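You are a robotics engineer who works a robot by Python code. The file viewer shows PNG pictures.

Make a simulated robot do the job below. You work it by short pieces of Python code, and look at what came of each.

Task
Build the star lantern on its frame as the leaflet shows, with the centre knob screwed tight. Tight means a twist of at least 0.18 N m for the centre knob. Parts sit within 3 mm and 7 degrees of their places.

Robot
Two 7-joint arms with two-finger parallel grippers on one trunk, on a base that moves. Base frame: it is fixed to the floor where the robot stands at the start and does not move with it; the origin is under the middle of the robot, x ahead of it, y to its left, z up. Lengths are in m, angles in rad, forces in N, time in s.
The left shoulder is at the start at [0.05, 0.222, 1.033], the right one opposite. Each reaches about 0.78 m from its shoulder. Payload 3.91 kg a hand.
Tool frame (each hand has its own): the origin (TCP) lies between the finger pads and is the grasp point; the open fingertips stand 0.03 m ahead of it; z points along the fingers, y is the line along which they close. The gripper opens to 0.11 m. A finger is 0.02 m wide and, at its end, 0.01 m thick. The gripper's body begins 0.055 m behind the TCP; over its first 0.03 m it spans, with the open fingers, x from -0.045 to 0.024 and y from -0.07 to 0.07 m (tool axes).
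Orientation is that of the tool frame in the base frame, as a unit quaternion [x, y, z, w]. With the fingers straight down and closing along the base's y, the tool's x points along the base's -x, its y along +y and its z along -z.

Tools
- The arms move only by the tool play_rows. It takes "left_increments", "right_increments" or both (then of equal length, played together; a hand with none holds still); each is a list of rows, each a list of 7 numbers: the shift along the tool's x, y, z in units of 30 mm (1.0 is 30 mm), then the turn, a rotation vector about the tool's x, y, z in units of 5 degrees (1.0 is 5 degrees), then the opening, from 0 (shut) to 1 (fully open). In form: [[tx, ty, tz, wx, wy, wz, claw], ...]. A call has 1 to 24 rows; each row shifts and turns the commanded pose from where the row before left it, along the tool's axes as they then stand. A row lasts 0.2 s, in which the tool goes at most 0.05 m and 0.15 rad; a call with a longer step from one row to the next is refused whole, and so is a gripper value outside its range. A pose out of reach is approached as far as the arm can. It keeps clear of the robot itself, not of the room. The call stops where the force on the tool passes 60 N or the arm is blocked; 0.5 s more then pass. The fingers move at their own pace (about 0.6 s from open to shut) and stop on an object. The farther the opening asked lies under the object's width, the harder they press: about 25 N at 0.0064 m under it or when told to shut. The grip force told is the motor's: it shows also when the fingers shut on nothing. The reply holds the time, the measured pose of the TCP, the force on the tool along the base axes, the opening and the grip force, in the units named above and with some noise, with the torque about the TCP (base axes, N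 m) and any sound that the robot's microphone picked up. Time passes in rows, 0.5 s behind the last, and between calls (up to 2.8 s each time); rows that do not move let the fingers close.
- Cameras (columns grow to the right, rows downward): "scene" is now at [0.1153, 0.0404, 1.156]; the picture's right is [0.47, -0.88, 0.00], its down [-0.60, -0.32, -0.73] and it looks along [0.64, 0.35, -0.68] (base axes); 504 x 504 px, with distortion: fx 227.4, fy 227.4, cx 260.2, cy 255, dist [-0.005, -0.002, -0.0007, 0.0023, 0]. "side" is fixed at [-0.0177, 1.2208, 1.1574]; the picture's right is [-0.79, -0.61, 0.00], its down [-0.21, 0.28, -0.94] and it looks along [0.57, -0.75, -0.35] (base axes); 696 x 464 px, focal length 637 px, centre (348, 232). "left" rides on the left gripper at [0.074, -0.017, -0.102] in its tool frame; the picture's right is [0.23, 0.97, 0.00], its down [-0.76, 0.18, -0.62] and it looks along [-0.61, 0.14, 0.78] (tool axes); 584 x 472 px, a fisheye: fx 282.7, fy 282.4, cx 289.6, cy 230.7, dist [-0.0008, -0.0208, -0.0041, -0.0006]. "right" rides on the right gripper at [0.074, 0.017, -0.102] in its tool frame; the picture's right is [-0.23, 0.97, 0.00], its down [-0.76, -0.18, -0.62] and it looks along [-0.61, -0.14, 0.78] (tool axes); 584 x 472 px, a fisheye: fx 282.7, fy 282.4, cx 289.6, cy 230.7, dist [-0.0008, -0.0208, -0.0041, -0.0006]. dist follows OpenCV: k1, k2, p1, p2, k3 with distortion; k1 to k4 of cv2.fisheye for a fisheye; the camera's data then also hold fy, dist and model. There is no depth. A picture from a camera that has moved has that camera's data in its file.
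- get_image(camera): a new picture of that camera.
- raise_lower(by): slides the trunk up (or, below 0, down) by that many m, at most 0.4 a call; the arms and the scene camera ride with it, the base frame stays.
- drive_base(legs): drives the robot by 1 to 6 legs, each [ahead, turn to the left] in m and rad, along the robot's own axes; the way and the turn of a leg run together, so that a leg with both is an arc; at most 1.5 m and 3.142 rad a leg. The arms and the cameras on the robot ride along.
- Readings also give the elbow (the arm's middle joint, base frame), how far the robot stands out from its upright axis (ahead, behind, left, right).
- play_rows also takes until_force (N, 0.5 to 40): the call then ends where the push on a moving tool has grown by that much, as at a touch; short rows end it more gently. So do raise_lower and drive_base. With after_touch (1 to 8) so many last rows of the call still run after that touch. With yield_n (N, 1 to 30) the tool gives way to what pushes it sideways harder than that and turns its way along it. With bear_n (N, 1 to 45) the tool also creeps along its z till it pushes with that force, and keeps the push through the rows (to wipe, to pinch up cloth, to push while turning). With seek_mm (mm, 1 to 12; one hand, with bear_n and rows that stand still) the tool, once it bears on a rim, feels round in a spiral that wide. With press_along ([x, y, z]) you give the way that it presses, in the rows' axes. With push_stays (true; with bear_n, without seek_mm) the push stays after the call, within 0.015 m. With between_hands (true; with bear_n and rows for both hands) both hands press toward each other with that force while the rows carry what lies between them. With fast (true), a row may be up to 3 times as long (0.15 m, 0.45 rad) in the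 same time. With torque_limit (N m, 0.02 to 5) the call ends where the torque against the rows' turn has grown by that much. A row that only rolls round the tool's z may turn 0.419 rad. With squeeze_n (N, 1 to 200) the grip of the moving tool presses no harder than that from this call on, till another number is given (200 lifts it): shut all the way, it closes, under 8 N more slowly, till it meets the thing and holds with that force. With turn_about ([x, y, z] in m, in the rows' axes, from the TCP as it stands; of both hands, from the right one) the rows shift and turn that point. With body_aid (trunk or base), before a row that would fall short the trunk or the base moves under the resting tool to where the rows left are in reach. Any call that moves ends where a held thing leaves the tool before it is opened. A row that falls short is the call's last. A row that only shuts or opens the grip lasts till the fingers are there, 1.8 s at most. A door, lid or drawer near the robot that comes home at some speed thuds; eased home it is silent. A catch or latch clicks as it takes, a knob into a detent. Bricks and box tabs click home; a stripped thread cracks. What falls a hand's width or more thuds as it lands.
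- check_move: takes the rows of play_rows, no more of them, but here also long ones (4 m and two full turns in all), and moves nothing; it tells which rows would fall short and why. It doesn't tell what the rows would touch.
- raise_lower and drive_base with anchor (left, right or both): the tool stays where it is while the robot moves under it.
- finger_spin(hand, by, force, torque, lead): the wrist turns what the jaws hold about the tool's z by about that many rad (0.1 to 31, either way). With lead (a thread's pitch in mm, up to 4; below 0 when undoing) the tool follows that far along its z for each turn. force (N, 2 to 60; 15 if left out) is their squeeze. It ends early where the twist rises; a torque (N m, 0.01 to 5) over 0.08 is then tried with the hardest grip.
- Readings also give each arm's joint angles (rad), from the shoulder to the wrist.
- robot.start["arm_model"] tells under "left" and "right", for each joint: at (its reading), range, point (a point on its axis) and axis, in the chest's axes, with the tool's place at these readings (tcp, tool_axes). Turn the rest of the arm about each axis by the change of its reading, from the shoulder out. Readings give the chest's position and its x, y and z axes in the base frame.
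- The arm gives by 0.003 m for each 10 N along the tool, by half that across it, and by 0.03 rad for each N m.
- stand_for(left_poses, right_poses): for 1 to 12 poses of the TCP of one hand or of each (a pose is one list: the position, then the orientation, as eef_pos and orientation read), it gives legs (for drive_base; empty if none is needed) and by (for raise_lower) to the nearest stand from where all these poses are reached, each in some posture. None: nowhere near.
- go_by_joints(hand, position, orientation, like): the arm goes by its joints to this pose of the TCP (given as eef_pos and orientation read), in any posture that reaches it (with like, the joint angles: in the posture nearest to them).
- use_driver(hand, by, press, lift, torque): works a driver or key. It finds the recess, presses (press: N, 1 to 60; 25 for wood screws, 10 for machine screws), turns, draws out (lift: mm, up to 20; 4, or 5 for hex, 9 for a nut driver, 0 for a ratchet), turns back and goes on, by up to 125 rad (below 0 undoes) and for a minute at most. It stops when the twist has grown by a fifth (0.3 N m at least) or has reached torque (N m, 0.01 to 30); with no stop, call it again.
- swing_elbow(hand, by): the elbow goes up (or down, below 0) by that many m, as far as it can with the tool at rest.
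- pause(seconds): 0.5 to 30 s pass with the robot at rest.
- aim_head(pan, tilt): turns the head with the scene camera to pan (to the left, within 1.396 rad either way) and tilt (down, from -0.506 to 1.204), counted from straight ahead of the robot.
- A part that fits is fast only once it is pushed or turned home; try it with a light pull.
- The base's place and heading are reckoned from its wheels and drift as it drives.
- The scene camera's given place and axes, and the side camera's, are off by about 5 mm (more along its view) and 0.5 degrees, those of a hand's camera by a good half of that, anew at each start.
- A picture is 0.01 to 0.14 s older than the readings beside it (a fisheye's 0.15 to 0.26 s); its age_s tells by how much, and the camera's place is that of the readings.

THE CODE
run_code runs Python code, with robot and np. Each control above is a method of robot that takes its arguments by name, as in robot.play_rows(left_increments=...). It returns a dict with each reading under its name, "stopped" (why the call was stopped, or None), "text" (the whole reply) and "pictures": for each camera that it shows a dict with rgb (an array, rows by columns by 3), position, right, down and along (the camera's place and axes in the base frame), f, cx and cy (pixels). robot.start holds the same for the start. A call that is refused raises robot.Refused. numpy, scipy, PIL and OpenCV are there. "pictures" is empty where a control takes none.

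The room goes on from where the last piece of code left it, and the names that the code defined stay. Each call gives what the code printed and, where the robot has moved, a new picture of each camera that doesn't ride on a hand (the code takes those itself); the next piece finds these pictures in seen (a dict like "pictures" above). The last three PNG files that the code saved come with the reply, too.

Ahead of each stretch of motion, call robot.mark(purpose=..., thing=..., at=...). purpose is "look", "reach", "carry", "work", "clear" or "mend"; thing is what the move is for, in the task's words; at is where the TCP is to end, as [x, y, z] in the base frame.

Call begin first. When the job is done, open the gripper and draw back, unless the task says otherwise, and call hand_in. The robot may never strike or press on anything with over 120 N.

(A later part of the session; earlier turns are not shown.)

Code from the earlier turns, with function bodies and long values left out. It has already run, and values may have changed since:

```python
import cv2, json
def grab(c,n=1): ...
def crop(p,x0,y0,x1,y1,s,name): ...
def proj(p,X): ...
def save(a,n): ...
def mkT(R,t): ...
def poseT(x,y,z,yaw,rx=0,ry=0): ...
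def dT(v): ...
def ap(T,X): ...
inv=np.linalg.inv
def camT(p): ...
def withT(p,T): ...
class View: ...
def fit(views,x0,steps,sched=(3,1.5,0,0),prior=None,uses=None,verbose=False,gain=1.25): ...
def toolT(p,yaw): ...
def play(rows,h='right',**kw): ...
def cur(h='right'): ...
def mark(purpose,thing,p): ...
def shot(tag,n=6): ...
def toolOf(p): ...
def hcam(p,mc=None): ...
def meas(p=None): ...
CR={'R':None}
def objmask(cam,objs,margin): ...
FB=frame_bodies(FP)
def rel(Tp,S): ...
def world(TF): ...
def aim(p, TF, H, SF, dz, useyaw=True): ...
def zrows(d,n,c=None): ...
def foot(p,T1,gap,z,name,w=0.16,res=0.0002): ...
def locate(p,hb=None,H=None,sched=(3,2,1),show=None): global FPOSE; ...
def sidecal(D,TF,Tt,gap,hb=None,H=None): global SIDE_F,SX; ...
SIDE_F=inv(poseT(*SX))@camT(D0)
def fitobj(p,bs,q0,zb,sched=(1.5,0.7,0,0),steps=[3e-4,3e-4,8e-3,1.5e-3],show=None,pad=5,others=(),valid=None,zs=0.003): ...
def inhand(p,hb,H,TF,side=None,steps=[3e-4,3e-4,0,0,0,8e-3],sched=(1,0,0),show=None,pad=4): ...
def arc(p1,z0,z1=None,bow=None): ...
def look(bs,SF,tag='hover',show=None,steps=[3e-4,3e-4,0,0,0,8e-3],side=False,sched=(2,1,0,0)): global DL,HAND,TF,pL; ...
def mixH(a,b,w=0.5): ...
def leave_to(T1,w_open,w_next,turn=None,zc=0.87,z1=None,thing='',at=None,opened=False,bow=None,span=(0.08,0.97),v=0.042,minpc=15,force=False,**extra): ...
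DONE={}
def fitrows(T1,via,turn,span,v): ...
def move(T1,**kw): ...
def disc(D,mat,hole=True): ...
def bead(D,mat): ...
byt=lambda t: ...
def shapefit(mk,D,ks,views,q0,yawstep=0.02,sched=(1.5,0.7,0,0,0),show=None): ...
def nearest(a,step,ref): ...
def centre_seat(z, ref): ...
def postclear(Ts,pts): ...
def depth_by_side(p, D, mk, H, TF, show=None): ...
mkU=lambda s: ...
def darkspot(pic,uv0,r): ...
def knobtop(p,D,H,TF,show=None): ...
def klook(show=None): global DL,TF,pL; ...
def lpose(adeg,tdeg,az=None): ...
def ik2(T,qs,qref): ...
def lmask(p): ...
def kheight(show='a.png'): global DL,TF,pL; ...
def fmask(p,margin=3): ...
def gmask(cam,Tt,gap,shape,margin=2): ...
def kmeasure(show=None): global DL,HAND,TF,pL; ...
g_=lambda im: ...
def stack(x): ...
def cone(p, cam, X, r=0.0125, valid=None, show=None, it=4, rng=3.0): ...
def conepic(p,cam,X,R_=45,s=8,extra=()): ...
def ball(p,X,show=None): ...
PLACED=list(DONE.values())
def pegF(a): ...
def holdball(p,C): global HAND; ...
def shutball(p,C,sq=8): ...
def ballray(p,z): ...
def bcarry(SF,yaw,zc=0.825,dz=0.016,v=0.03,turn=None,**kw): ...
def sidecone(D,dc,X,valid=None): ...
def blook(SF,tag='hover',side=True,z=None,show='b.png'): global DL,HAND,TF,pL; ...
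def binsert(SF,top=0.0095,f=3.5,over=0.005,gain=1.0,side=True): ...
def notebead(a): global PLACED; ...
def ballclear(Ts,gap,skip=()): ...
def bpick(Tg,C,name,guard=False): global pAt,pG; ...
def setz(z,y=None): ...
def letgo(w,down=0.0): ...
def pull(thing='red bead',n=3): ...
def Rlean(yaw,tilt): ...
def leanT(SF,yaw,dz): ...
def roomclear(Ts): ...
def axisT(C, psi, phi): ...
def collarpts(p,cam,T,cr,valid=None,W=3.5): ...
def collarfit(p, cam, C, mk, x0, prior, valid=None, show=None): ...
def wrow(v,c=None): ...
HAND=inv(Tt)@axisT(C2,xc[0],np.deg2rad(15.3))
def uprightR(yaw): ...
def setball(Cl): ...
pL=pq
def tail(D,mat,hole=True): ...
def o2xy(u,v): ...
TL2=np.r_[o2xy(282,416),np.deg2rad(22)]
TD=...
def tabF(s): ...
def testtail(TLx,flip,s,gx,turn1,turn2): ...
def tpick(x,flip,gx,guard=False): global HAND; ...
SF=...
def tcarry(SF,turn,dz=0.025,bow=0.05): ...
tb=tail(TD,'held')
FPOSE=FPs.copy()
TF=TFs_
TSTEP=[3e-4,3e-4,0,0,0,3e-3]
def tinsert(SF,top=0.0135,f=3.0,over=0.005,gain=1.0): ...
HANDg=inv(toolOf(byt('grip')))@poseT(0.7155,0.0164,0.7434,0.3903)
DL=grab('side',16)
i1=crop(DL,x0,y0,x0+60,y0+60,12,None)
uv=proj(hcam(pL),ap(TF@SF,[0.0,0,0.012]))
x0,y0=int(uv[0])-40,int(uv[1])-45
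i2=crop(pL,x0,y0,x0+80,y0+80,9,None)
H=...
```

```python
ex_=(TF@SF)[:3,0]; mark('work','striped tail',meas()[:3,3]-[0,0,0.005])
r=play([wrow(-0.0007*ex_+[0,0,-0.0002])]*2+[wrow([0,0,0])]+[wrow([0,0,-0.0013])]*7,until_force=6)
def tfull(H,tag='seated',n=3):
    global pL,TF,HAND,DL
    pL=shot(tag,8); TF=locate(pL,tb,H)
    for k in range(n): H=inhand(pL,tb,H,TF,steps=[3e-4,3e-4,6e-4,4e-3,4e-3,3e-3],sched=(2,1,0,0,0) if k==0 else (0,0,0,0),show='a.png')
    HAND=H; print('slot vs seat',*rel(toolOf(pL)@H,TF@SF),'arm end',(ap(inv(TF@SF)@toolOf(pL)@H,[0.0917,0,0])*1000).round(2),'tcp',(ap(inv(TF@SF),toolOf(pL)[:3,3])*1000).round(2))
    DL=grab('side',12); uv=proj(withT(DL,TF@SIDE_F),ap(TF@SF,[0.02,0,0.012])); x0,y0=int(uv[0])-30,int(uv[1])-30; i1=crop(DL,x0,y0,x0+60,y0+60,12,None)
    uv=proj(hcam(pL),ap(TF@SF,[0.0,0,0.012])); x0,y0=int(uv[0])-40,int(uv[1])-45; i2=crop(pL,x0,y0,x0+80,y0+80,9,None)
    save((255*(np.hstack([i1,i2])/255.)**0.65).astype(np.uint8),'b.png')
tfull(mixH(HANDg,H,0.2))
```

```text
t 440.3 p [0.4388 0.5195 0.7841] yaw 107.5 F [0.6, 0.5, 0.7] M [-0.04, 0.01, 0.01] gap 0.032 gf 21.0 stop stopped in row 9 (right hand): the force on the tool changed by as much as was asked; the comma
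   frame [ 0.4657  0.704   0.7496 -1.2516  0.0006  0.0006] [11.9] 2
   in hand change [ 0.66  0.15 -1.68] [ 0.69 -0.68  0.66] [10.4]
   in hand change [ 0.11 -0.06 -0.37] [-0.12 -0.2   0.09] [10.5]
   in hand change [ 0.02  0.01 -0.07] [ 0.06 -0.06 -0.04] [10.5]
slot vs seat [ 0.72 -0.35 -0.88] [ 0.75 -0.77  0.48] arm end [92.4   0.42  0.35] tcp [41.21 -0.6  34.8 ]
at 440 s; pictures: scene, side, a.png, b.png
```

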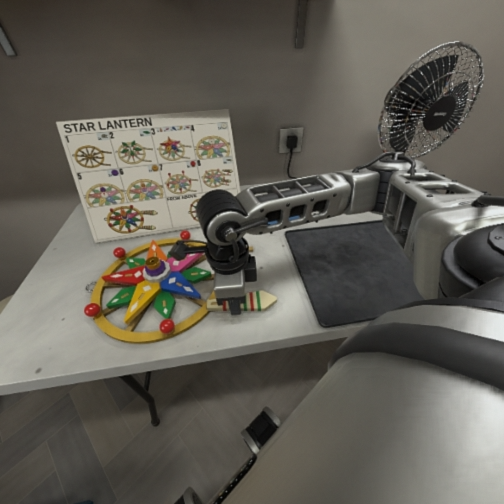

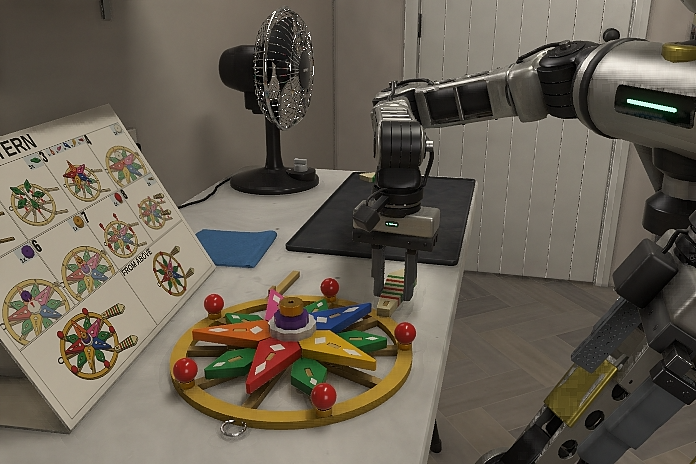

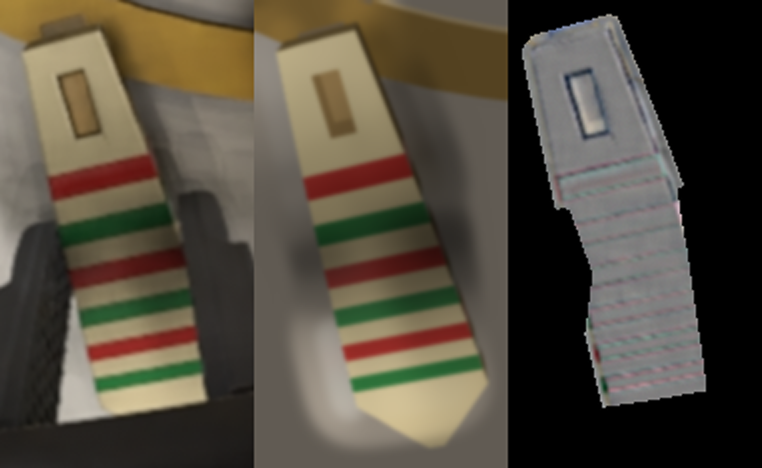

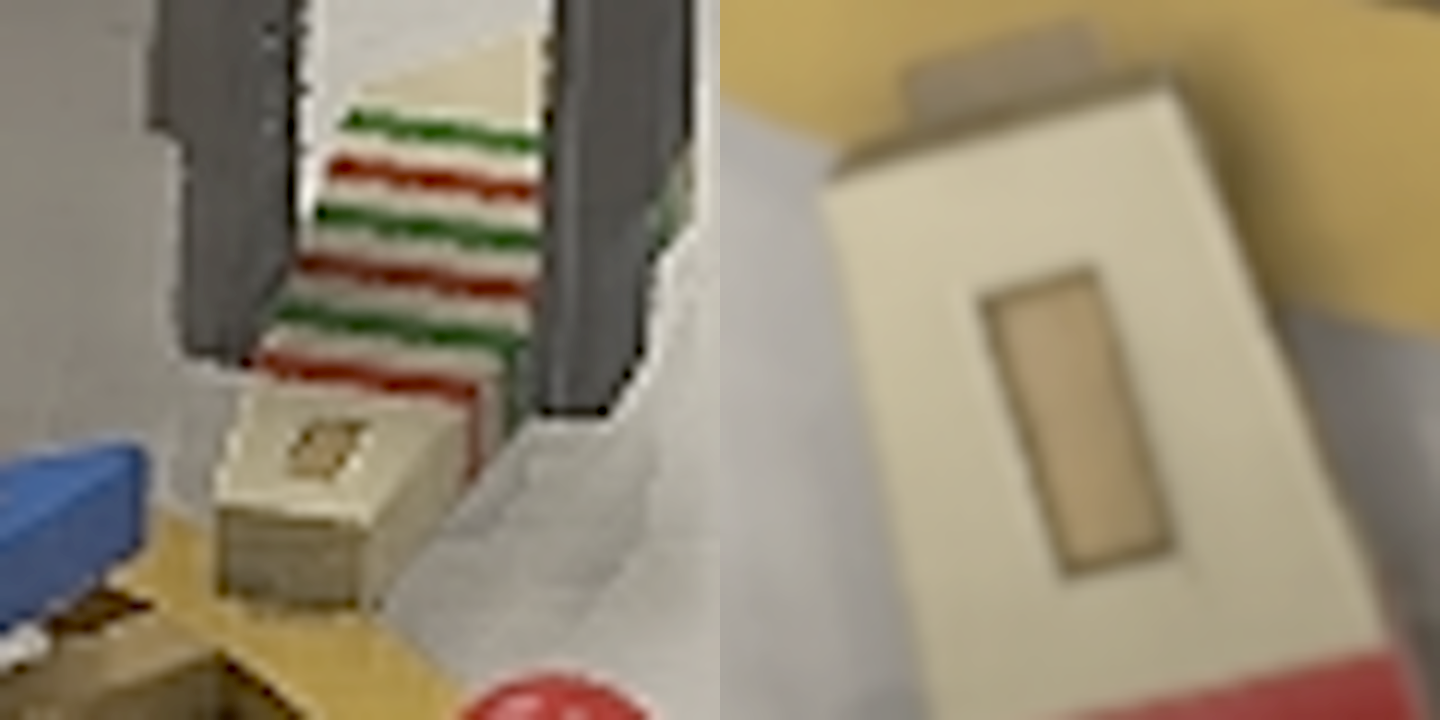

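```python
mark('work','striped tail',meas()[:3,3])
r=play([wrow([0,0,-0.001])]*7,until_force=13)
if not any('snap' in l or 'click' in l for l in r['text'].split('\n')): print('no sound')
z_0=cur()[2,3]; r=pull('striped tail'); print('rose',cur()[2,3]-z_0,r.get('right_mean force'))
tfull(HAND,'pulled',2)
```

```text
t 442.0 p [0.4401 0.5179 0.7842] yaw 107.5 F [-0.7, -0.5, 1.2] M [-0.06, 0.04, 0.03] gap 0.032 gf 21.8 stop stopped in row 6 (right hand): the force on the tool changed by as much as was asked; the comma
no sound
t 443.0 p [0.4395 0.5198 0.7857] yaw 107.5 F [-0.4, -0.8, 0.0] M [0.0, 0.02, -0.02] gap 0.032 gf 21.6 stop 
rose 0.0014999999999999458 None
   frame [ 0.4671  0.7046  0.7512 -1.2495 -0.001  -0.0001] [11.7] 1
   in hand change [-0.05 -0.04  0.3 ] [ 0.18  0.18 -0.01] [9.2]
   in hand change [-0.03  0.    0.11] [ 0.04  0.07 -0.06] [8.9]
slot vs seat [ 0.77 -0.73  2.14] [ 0.98 -0.39  0.25] arm end [92.46 -0.33  2.76] tcp [41.43 -1.05 37.31]
at 443 s; pictures: scene, side, a.png, b.png
```

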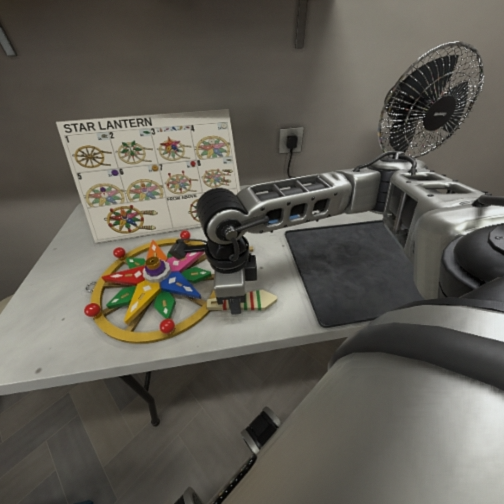

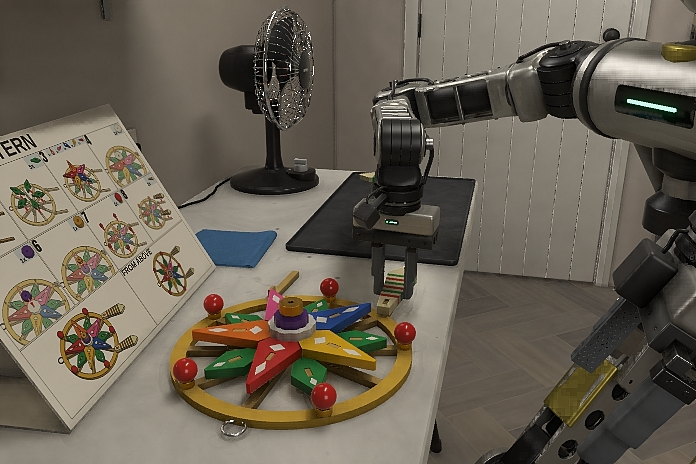

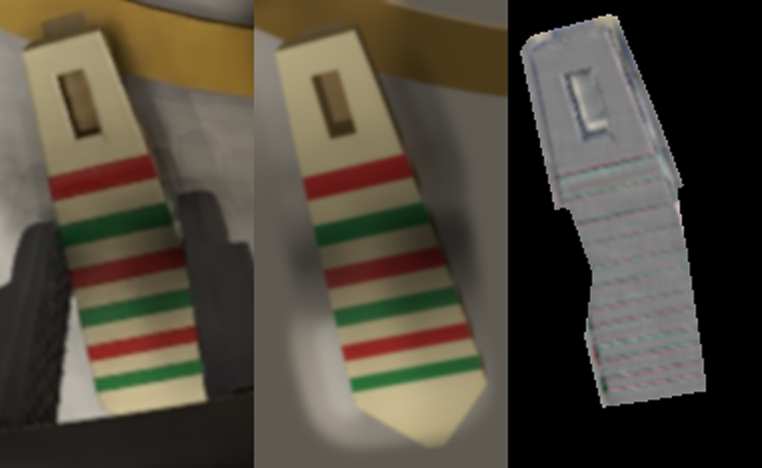

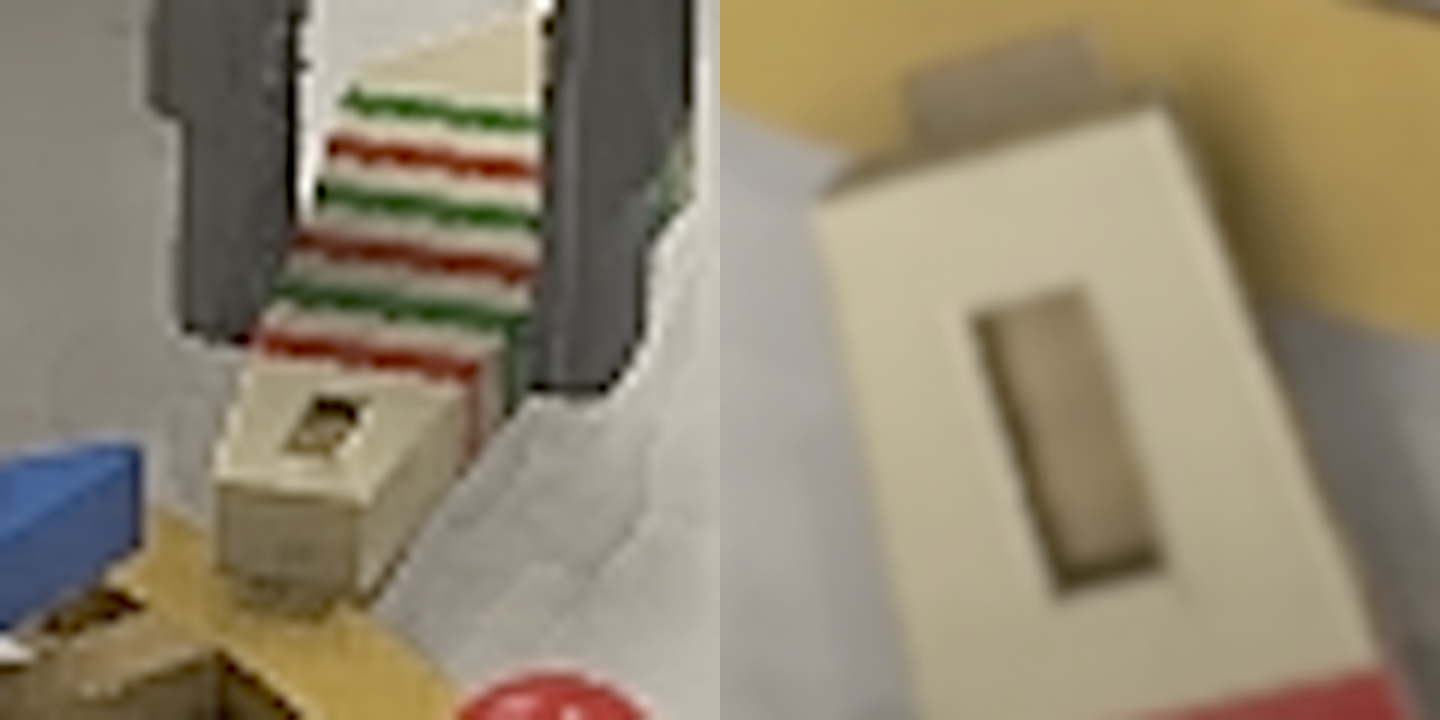

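```python
mark('work','striped tail',meas()[:3,3]-[0,0,0.003])
r=play([wrow([0,0,-0.0012])]*7,until_force=8)
tfull(HAND,'seated',1)
def notetail(s):
    global FB,PLACED
    DONE['tail%d'%s]=(tabF(s),tail(TD,'tail%d'%s,hole=False),1.2); PLACED=list(DONE.values()); FB=[b for b in FB if b['mat']!='tabt%d'%s]
x2=fitobj(byt('overTail1'),tb,TL2,0.7440,sched=(3,1.5,0.7,0,0),steps=[3e-4,3e-4,4e-3,0]); GX2=0.040
CR['R']=meas()[:3,:3].copy()
T1=toolT(ap(poseT(x2[0],x2[1],0.7435,x2[2]),[GX2,0,0.034+0.047]),x2[2]); via=arc(T1[:3,3],0.86,0.86); pk,Ts,rows,ex=fitrows(T1,via,None,(0.12,0.95),0.042)
print(len(rows),pk,ex,ballclear(Ts,0.046),roomclear(Ts),robot.check_move(right_increments=rows[:-2]+zrows(0.049,2))['text'])
foot(byt('overB5'),T1,0.045,0.7505,'c.png',w=0.16,res=0.0003);
```

```text
t 444.8 p [0.4385 0.5194 0.784 ] yaw 107.2 F [-0.3, 0.6, -0.2] M [-0.04, 0.02, 0.01] gap 0.032 gf 21.1 stop stopped in row 6 (right hand): the force on the tool changed by as much as was asked; the comma
   frame [ 0.4674  0.7046  0.7502 -1.2506 -0.0008  0.003 ] [11.7] 2
   in hand change [-0.    0.08 -0.04] [ 0.17 -0.06  0.14] [9.9]
slot vs seat [ 0.7  -0.65 -0.38] [ 1.11 -0.62  0.4 ] arm end [92.4  -0.02  0.62] tcp [41.26 -1.03 34.96]
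   part [ 0.7404 -0.0453  0.385   0.744 ] [8.0]
21 {'turn': None, 'rot_span': (0.12, 0.95), 'v': 0.042, 'w': 0.13} {} {} {'leaflet': 252, 'fan': 83, 'fanbase': 141, 'stack': 71, 'table': 15, 'left': 356} every row is in reach
at 445 s; pictures: scene, side, a.png, b.png, c.png
```

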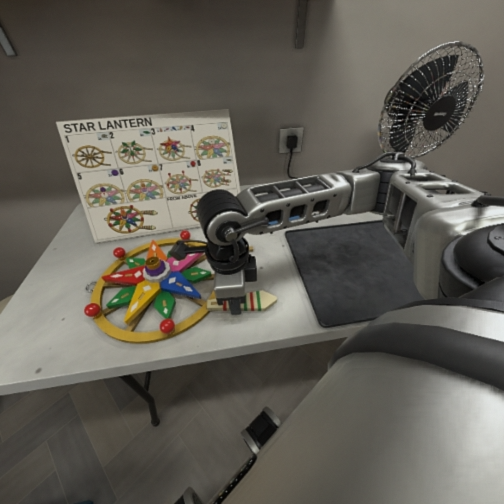

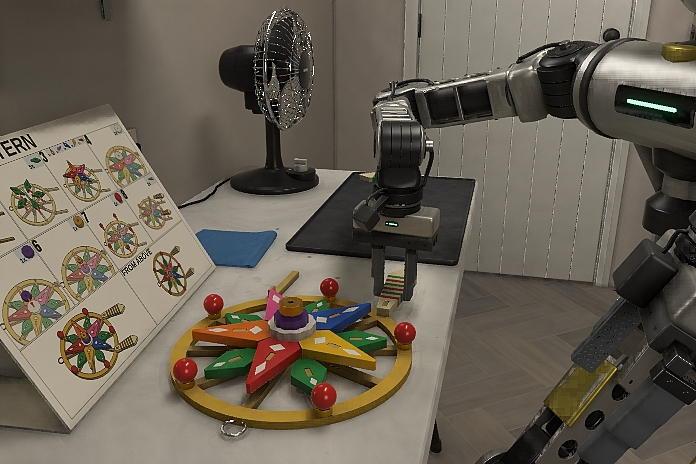

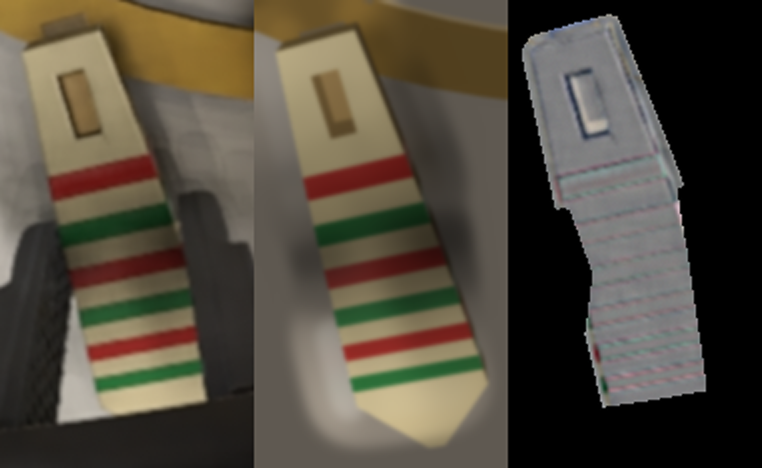

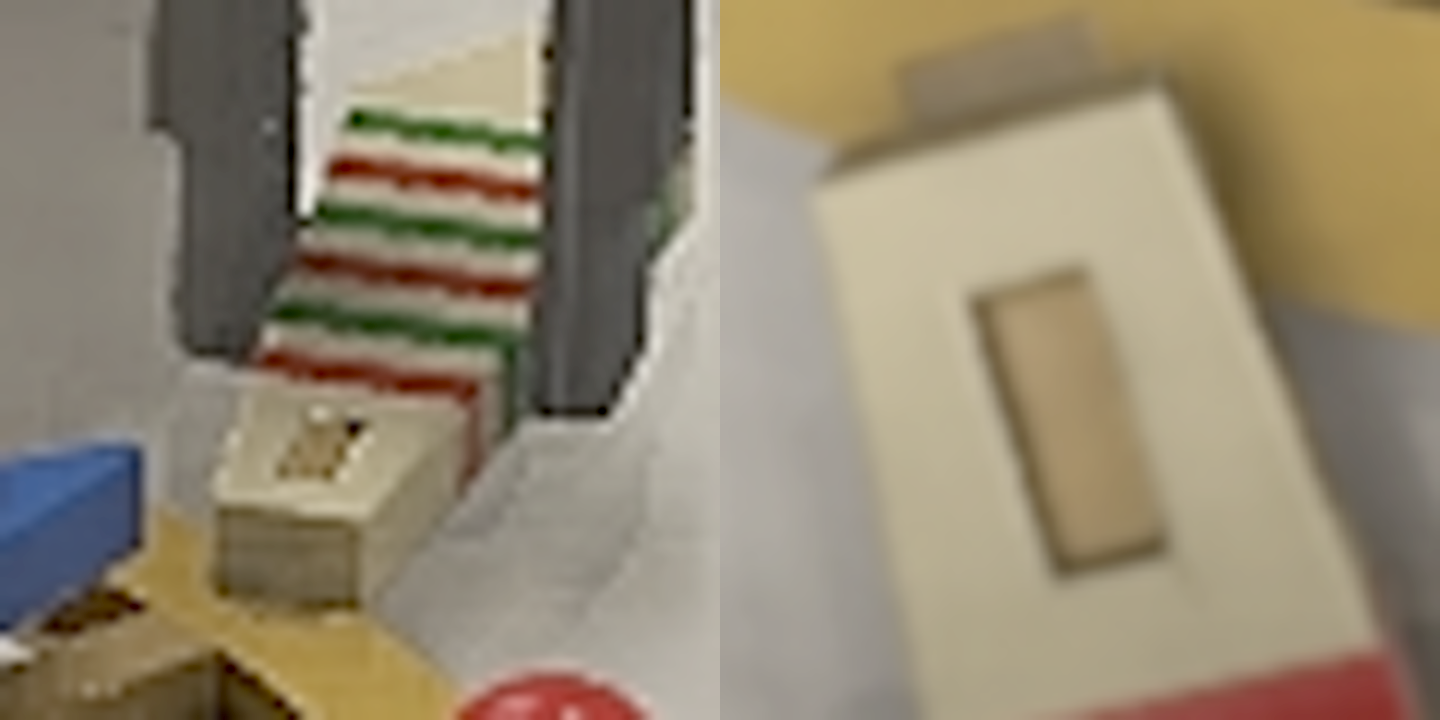

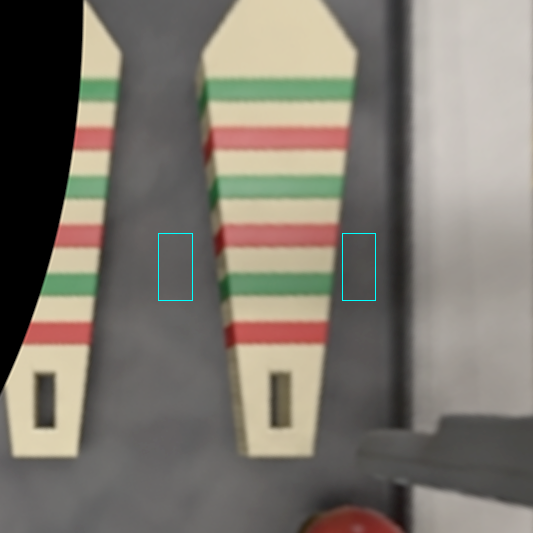

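```python
notetail(-1); leave_to.thing='striped tail'
r=leave_to(T1,0.045,0.044,zc=0.86,z1=0.86,thing='striped tail',at=T1[:3,3]-[0,0,0.047],span=(0.12,0.95))
print('tilt',rel(meas(),mkT(CR['R'],meas()[:3,3]))[1])
p=shot('overTail2',8); xT2=fitobj(p,tb,x2[:3],0.7440,sched=(4,2.5,1.5,0.7,0,0),steps=[3e-4,3e-4,4e-3,1.5e-3],show='a.png')
foot(p,toolT(ap(poseT(xT2[0],xT2[1],xT2[3],xT2[2]),[GX2,0,0.034]),xT2[2]),0.044,xT2[3]+0.007,'b.png',w=0.18,res=0.0003);
```

```text
rows 21 0.13 {} post clearance 165.9 
t 445.3 p [0.4385 0.5193 0.784 ] yaw 107.4 F [-0.1, 0.1, -0.6] M [-0.02, -0.01, -0.01] gap 0.045 gf 0.0 stop 
t 449.7 p [ 0.7782 -0.0288  0.8264] yaw 22.4 F [-0.7, 0.8, 0.9] M [-0.03, 0.01, -0.01] gap 0.045 gf 0.1 stop 
   q [1.241, 1.812, -1.578, 0.658, -1.265, 1.431, -0.625]
tilt [-0.33  0.14 -0.27]
   part [ 0.7383 -0.0463  0.3864  0.7448] [8.4]
at 450 s; pictures: scene, side, a.png, b.png
```

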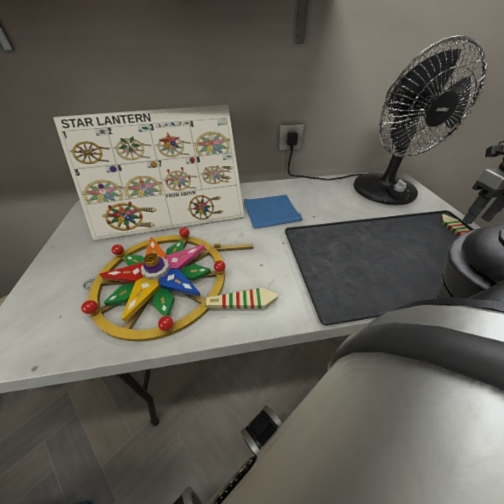

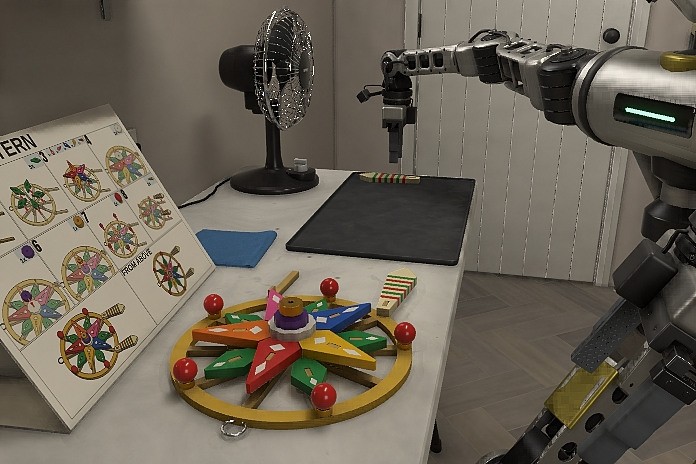

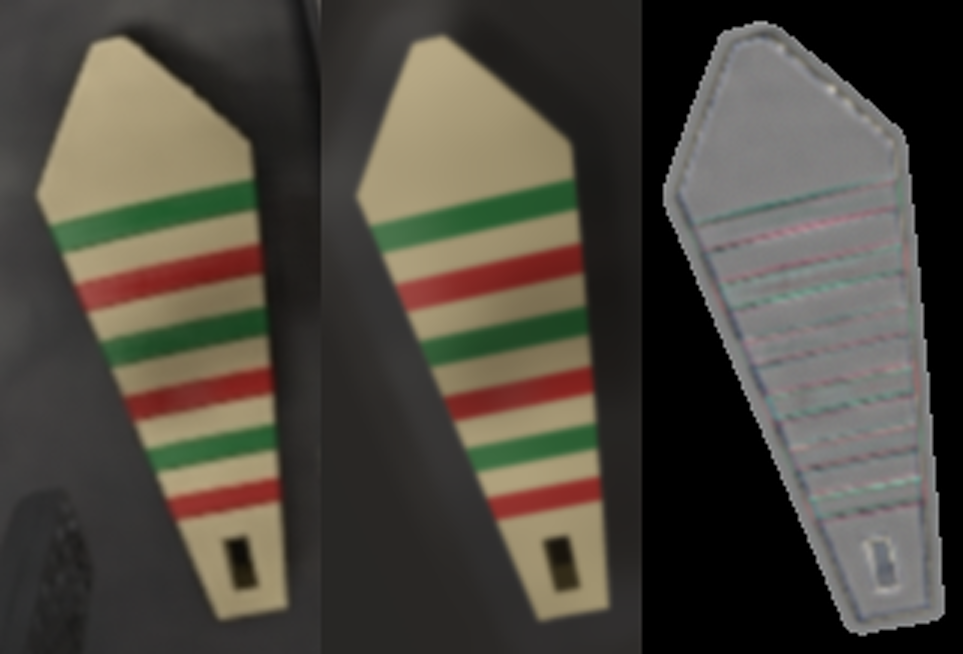

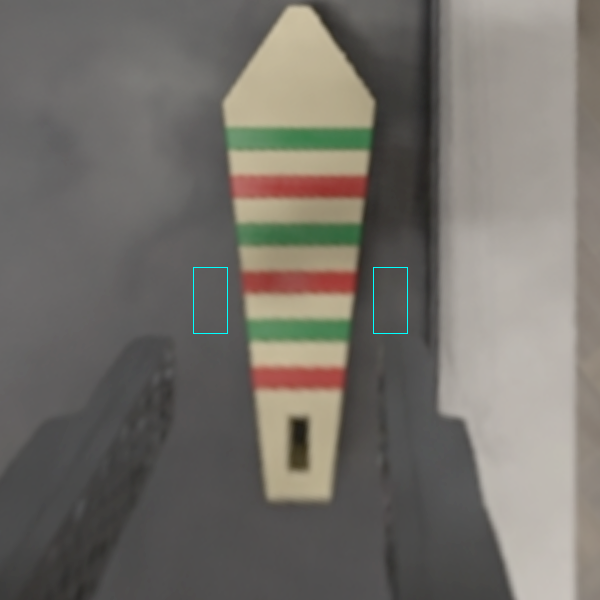

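```python
ok=tpick(xT2,0,GX2,guard=True); print(ok)
if ok:
    HANDg=HAND.copy(); SF=tabF(1); CR0=CR['R'].copy()
    T1=poseT(*FPOSE)@SF@poseT(0,0,0.025,0)@inv(HAND); via=arc(T1[:3,3],0.86,0.855)
    pk,Ts,rows,ex=fitrows(T1,via,-np.pi/2,(0.07,0.9),0.035); print(len(rows),pk,ex,ballclear(Ts,0.034),roomclear(Ts))
    for extra in (0,-3,-6): print(extra,robot.check_move(right_increments=rows[:-2]+[[0,0,0.03/0.03,0,0,-extra/5,0]])['text'])
```

```text
t 452.3 p [ 0.7761 -0.0282  0.7788] yaw 22.4 F [-0.1, 0.4, -1.1] M [0.01, 0.01, -0.03] gap 0.045 gf 0.1 stop 
   part [ 0.7388 -0.0465  0.3893  0.745 ] [9.3]
   grip point in tool [ 9.217   0.8425 34.3973]
t 453.3 p [ 0.7761 -0.0282  0.7787] yaw 22.4 F [0.3, 0.4, 0.4] M [-0.02, 0.0, 0.0] gap 0.0313 gf 22.4 stop 
   part [ 0.7384 -0.0447  0.376   0.7455] [8.6]
   in hand [-40.47  -1.09  33.7 ] 0.87
True
24 {'turn': -1.5707963267948966, 'rot_span': (0.07, 0.9), 'v': 0.035, 'w': 0.13} {} {} {'leaflet': 107, 'fan': 84, 'fanbase': 108, 'stack': 108, 'table': 10, 'left': 483}
0 every row is in reach
-3 every row is in reach
-6 every row is in reach
at 453 s; pictures: scene, side, a.png
```

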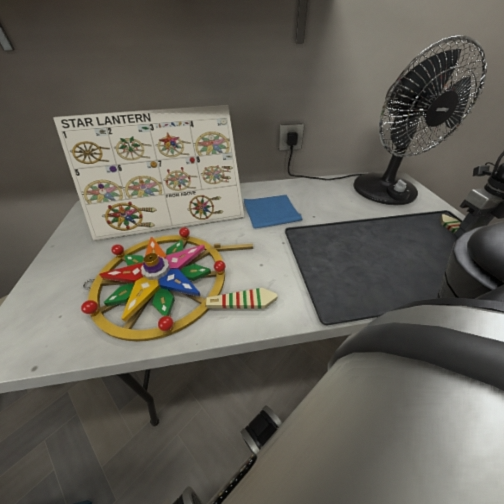

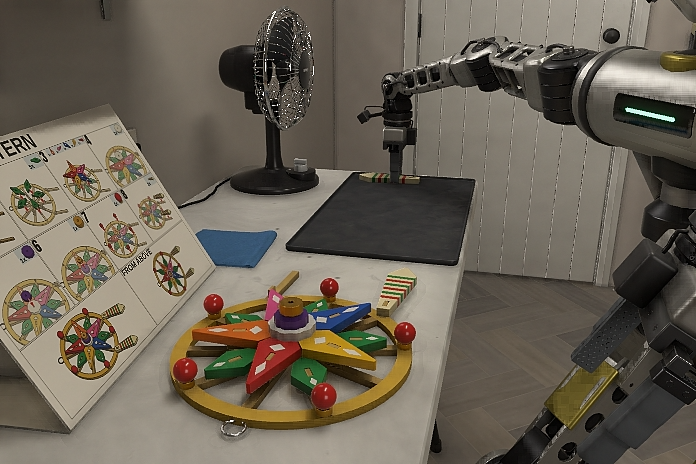

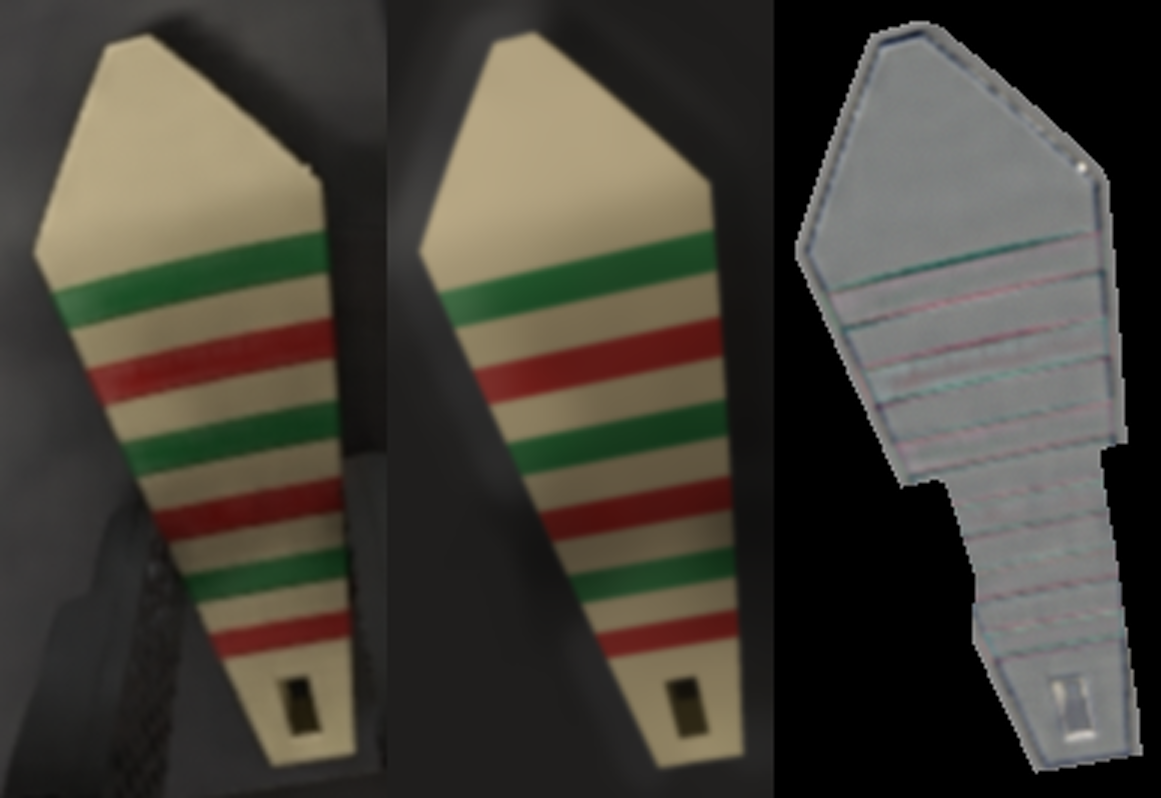

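```python
TD.update(a=0.1273); tb=tail(TD,'held'); FP0=FPOSE.copy()
if tcarry(SF,-np.pi/2,bow=None):
    pL=shot('hover',8); TF=locate(pL,tb,HAND,show='c.png'); HAND=inhand(pL,tb,HAND,TF,show='a.png',steps=TSTEP,sched=(3,2,1,0,0)); print('off seat',*rel(toolOf(pL)@HAND,TF@SF))
    save(cv2.resize(pL['rgb'],None,fx=2,fy=2,interpolation=cv2.INTER_CUBIC),'b.png')
```

```text
24 {'turn': -1.5707963267948966, 'rot_span': (0.07, 0.9), 'v': 0.035, 'w': 0.13} {} {} {'leaflet': 107, 'fan': 84, 'fanbase': 109, 'stack': 108, 'table': 10, 'left': 483} every row is in reach
t 458.2 p [0.6004 0.574  0.8095] yaw -71.0 F [-0.2, -0.3, 0.0] M [0.01, 0.02, 0.02] gap 0.0313 gf 21.5 stop 
[1.21, 0.923, -1.176, 1.623, -1.778, 1.679, 2.826]
   frame [ 0.4674  0.7069  0.7509 -1.2504  0.0022 -0.0018] [17.1] 1
   in hand change [ 0.09 -0.08  0.  ] [0.   0.   0.27] [9.7]
off seat [ 1.14 -0.06 26.23] [-0.06  0.41  0.04]
at 458 s; pictures: scene, side, c.png, a.png, b.png
```

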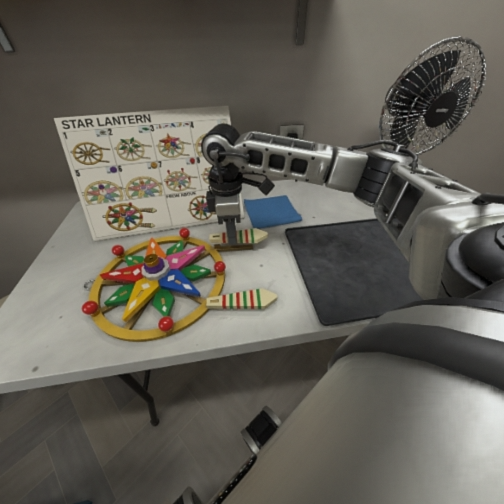

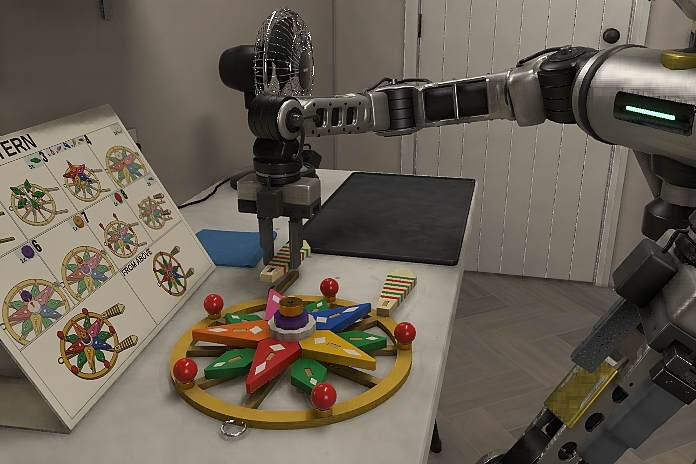

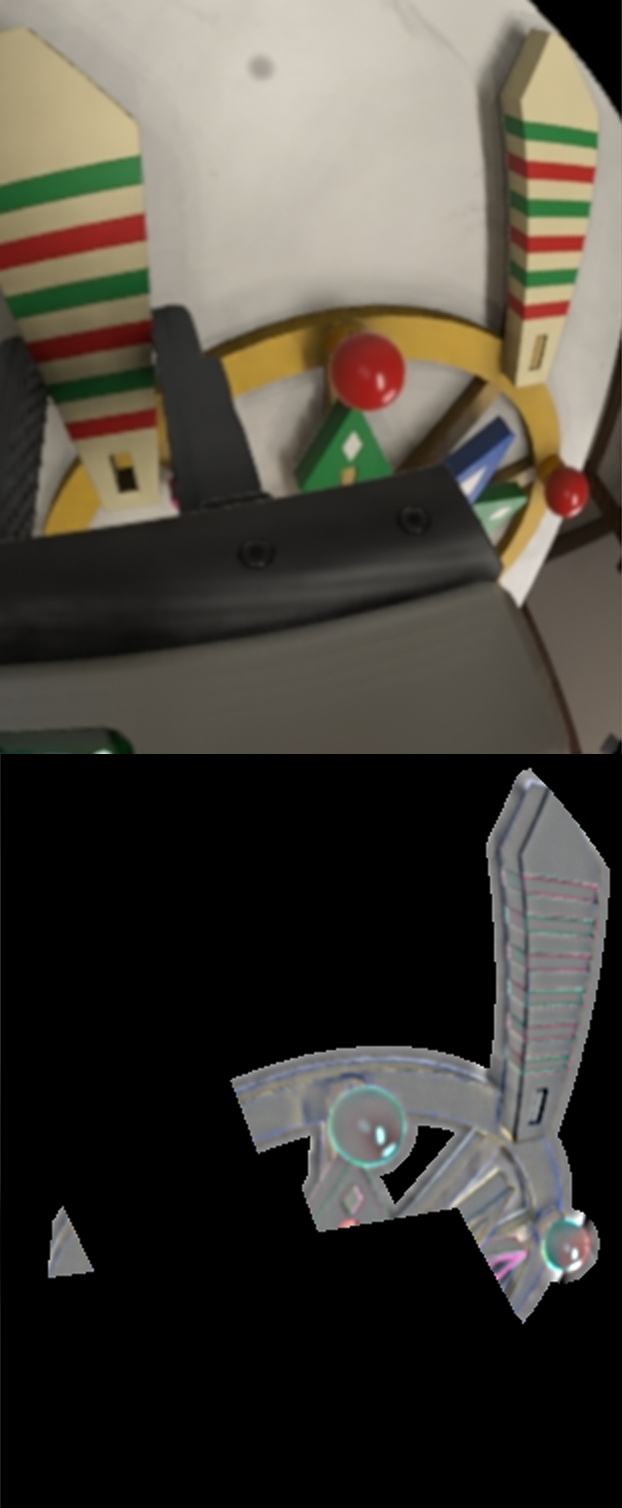

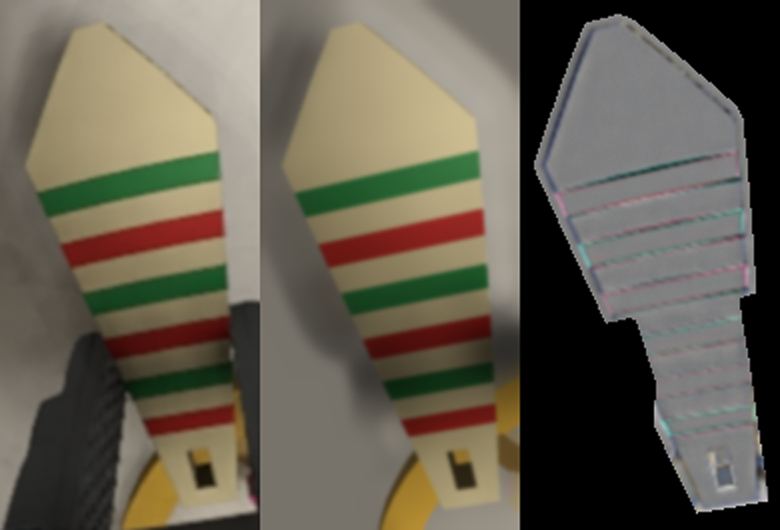

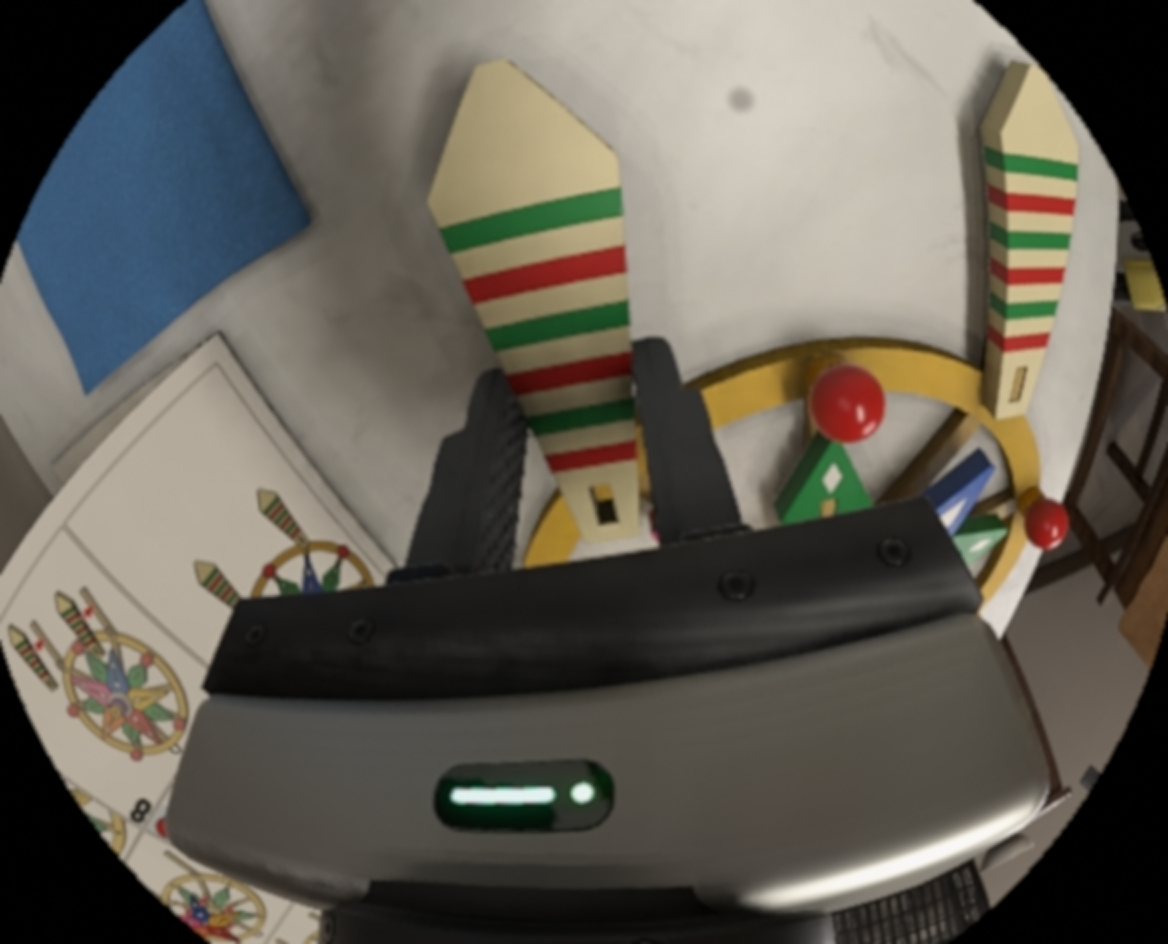

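```python
move(aim(pL,TF,HAND,SF,0.0165),pk=dict(v=0.005),hold=2)
def tail3(tag):
    global pL,TF,HAND,DL,FPOSE,ScL
    pL=shot(tag,8); Tt=toolOf(pL); cam=hcam(pL); HAND=inhand(pL,tb,HAND,poseT(*FPOSE),steps=TSTEP,sched=(1,0,0))
    t1=DONE['tail-1'][1]; rest=lambda T: [(T,FB,0)]+[(T@A,bs,lo) for k,(A,bs,lo) in DONE.items() if k!='tail-1']
    val=fmask(pL)&~objmask(cam,[(Tt@HAND,tb,10)],3)
    fn=lambda x:(cam,rest(poseT(*x[:6]))+[(poseT(*x[:6])@tabF(-1)@poseT(x[6],x[7],0,x[8]),t1,1.2)]); v=View(pL,fn,1.0,valid=val)
    x0=np.r_[FPOSE,0,0,0,0,0]; x=x0.copy(); pr=(x0,[1,1,1,0.004,2e-3,2e-3,5e-4,5e-4,0.02])
    x=fit([v],x,[3e-4,3e-4,4e-4,3e-3,0,0,0,0,0],sched=(2,1),gain=1.15)
    for i in range(3): x=fit([v],x,[3e-4,3e-4,4e-4,3e-3,3e-3,3e-3,3e-4,3e-4,3e-3],sched=(0,0),gain=1.15,prior=pr)
    TF=poseT(*x[:6]); FPOSE=x[:4].copy(); print('   frame',x,fit.rms); print('hand: off seat',*rel(Tt@HAND,TF@SF))
    DL=grab('side',20); sidecal(DL,TF,Tt,pL['rd']['right_finger_gap'],tb,HAND); dc=withT(DL,TF@SIDE_F); fo={'held','held_r','held_g'}; ims=[]
    ScL=grab('scene',24); gm=gmask(ScL,Tt,pL['rd']['right_finger_gap'],(504,504),3)
    vs=View(ScL,lambda y:(ScL,world(poseT(*y))+[(poseT(*y)@inv(TF)@Tt@HAND,tb,10)]),0.8,valid=gm,focus=None,pad=3); y=fit([vs],np.r_[FPOSE,0,0],[8e-4,8e-4,0,4e-3,0,0],sched=(3,2,1,0,0,0),gain=1.1)
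    y=fit([vs],y,[8e-4,8e-4,1e-3,4e-3,0,0],sched=(0,0,0),gain=1.1); sc=withT(ScL,TF@inv(poseT(*y))@camT(ScL)); print('   scene: frame',y,fit.rms)
    for nm,pic,c,sig,sh,st in (('side',DL,dc,0.45,(464,696),[0,3e-4,4e-4]),('scene',ScL,sc,0.8,(504,504),[8e-4,0,8e-4])):
        fn=(lambda c: lambda z:(c,world(TF)+[(Tt@HAND@dT(np.r_[z,0,0,0]),tb,10)]))(c)
        w=View(pic,fn,sig,valid=gmask(c,Tt,pL['rd']['right_finger_gap'],sh,1),focus=fo,pad=3); z=fit([w],np.zeros(3),st,sched=(1,0.5,0,0,0),gain=1.1); print(nm,'says shift by',(z*1000).round(2),fit.rms); ims.append(w.show(z,6))
    W=max(i.shape[1] for i in ims); save(np.vstack([np.pad(i,((0,0),(0,W-i.shape[1]),(0,0))) for i in ims]),'a.png')
    im=v.show(x,2); w=im.shape[1]//3; save(np.hstack([im[:,:w],im[:,2*w:]]),'b.png')
tail3('low')
```

```text
t 459.5 p [0.6012 0.5742 0.7991] yaw -71.0 F [-0.1, -0.4, -0.4] M [0.0, 0.01, 0.02] gap 0.0313 gf 22.0 stop 
   in hand change [0.   0.01 0.  ] [0.   0.   0.02] [10.7]
   frame [ 0.4679  0.7053  0.7509 -1.2515  0.0039  0.0002 -0.     -0.0007 -0.0031] [16.7]
hand: off seat [ 0.34  0.65 15.45] [-0.    0.18  0.15]
   side: frame at [ 0.4525  0.7183  0.7535 -1.227 ] [27.7]
   scene: frame [ 0.4645  0.7085  0.7547 -1.2452  0.      0.    ] [18.9]
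side says shift by [0.   0.49 0.69] [34.4]
scene says shift by [-0.11  0.    2.25] [20.7]
at 460 s; pictures: scene, side, a.png, b.png
```

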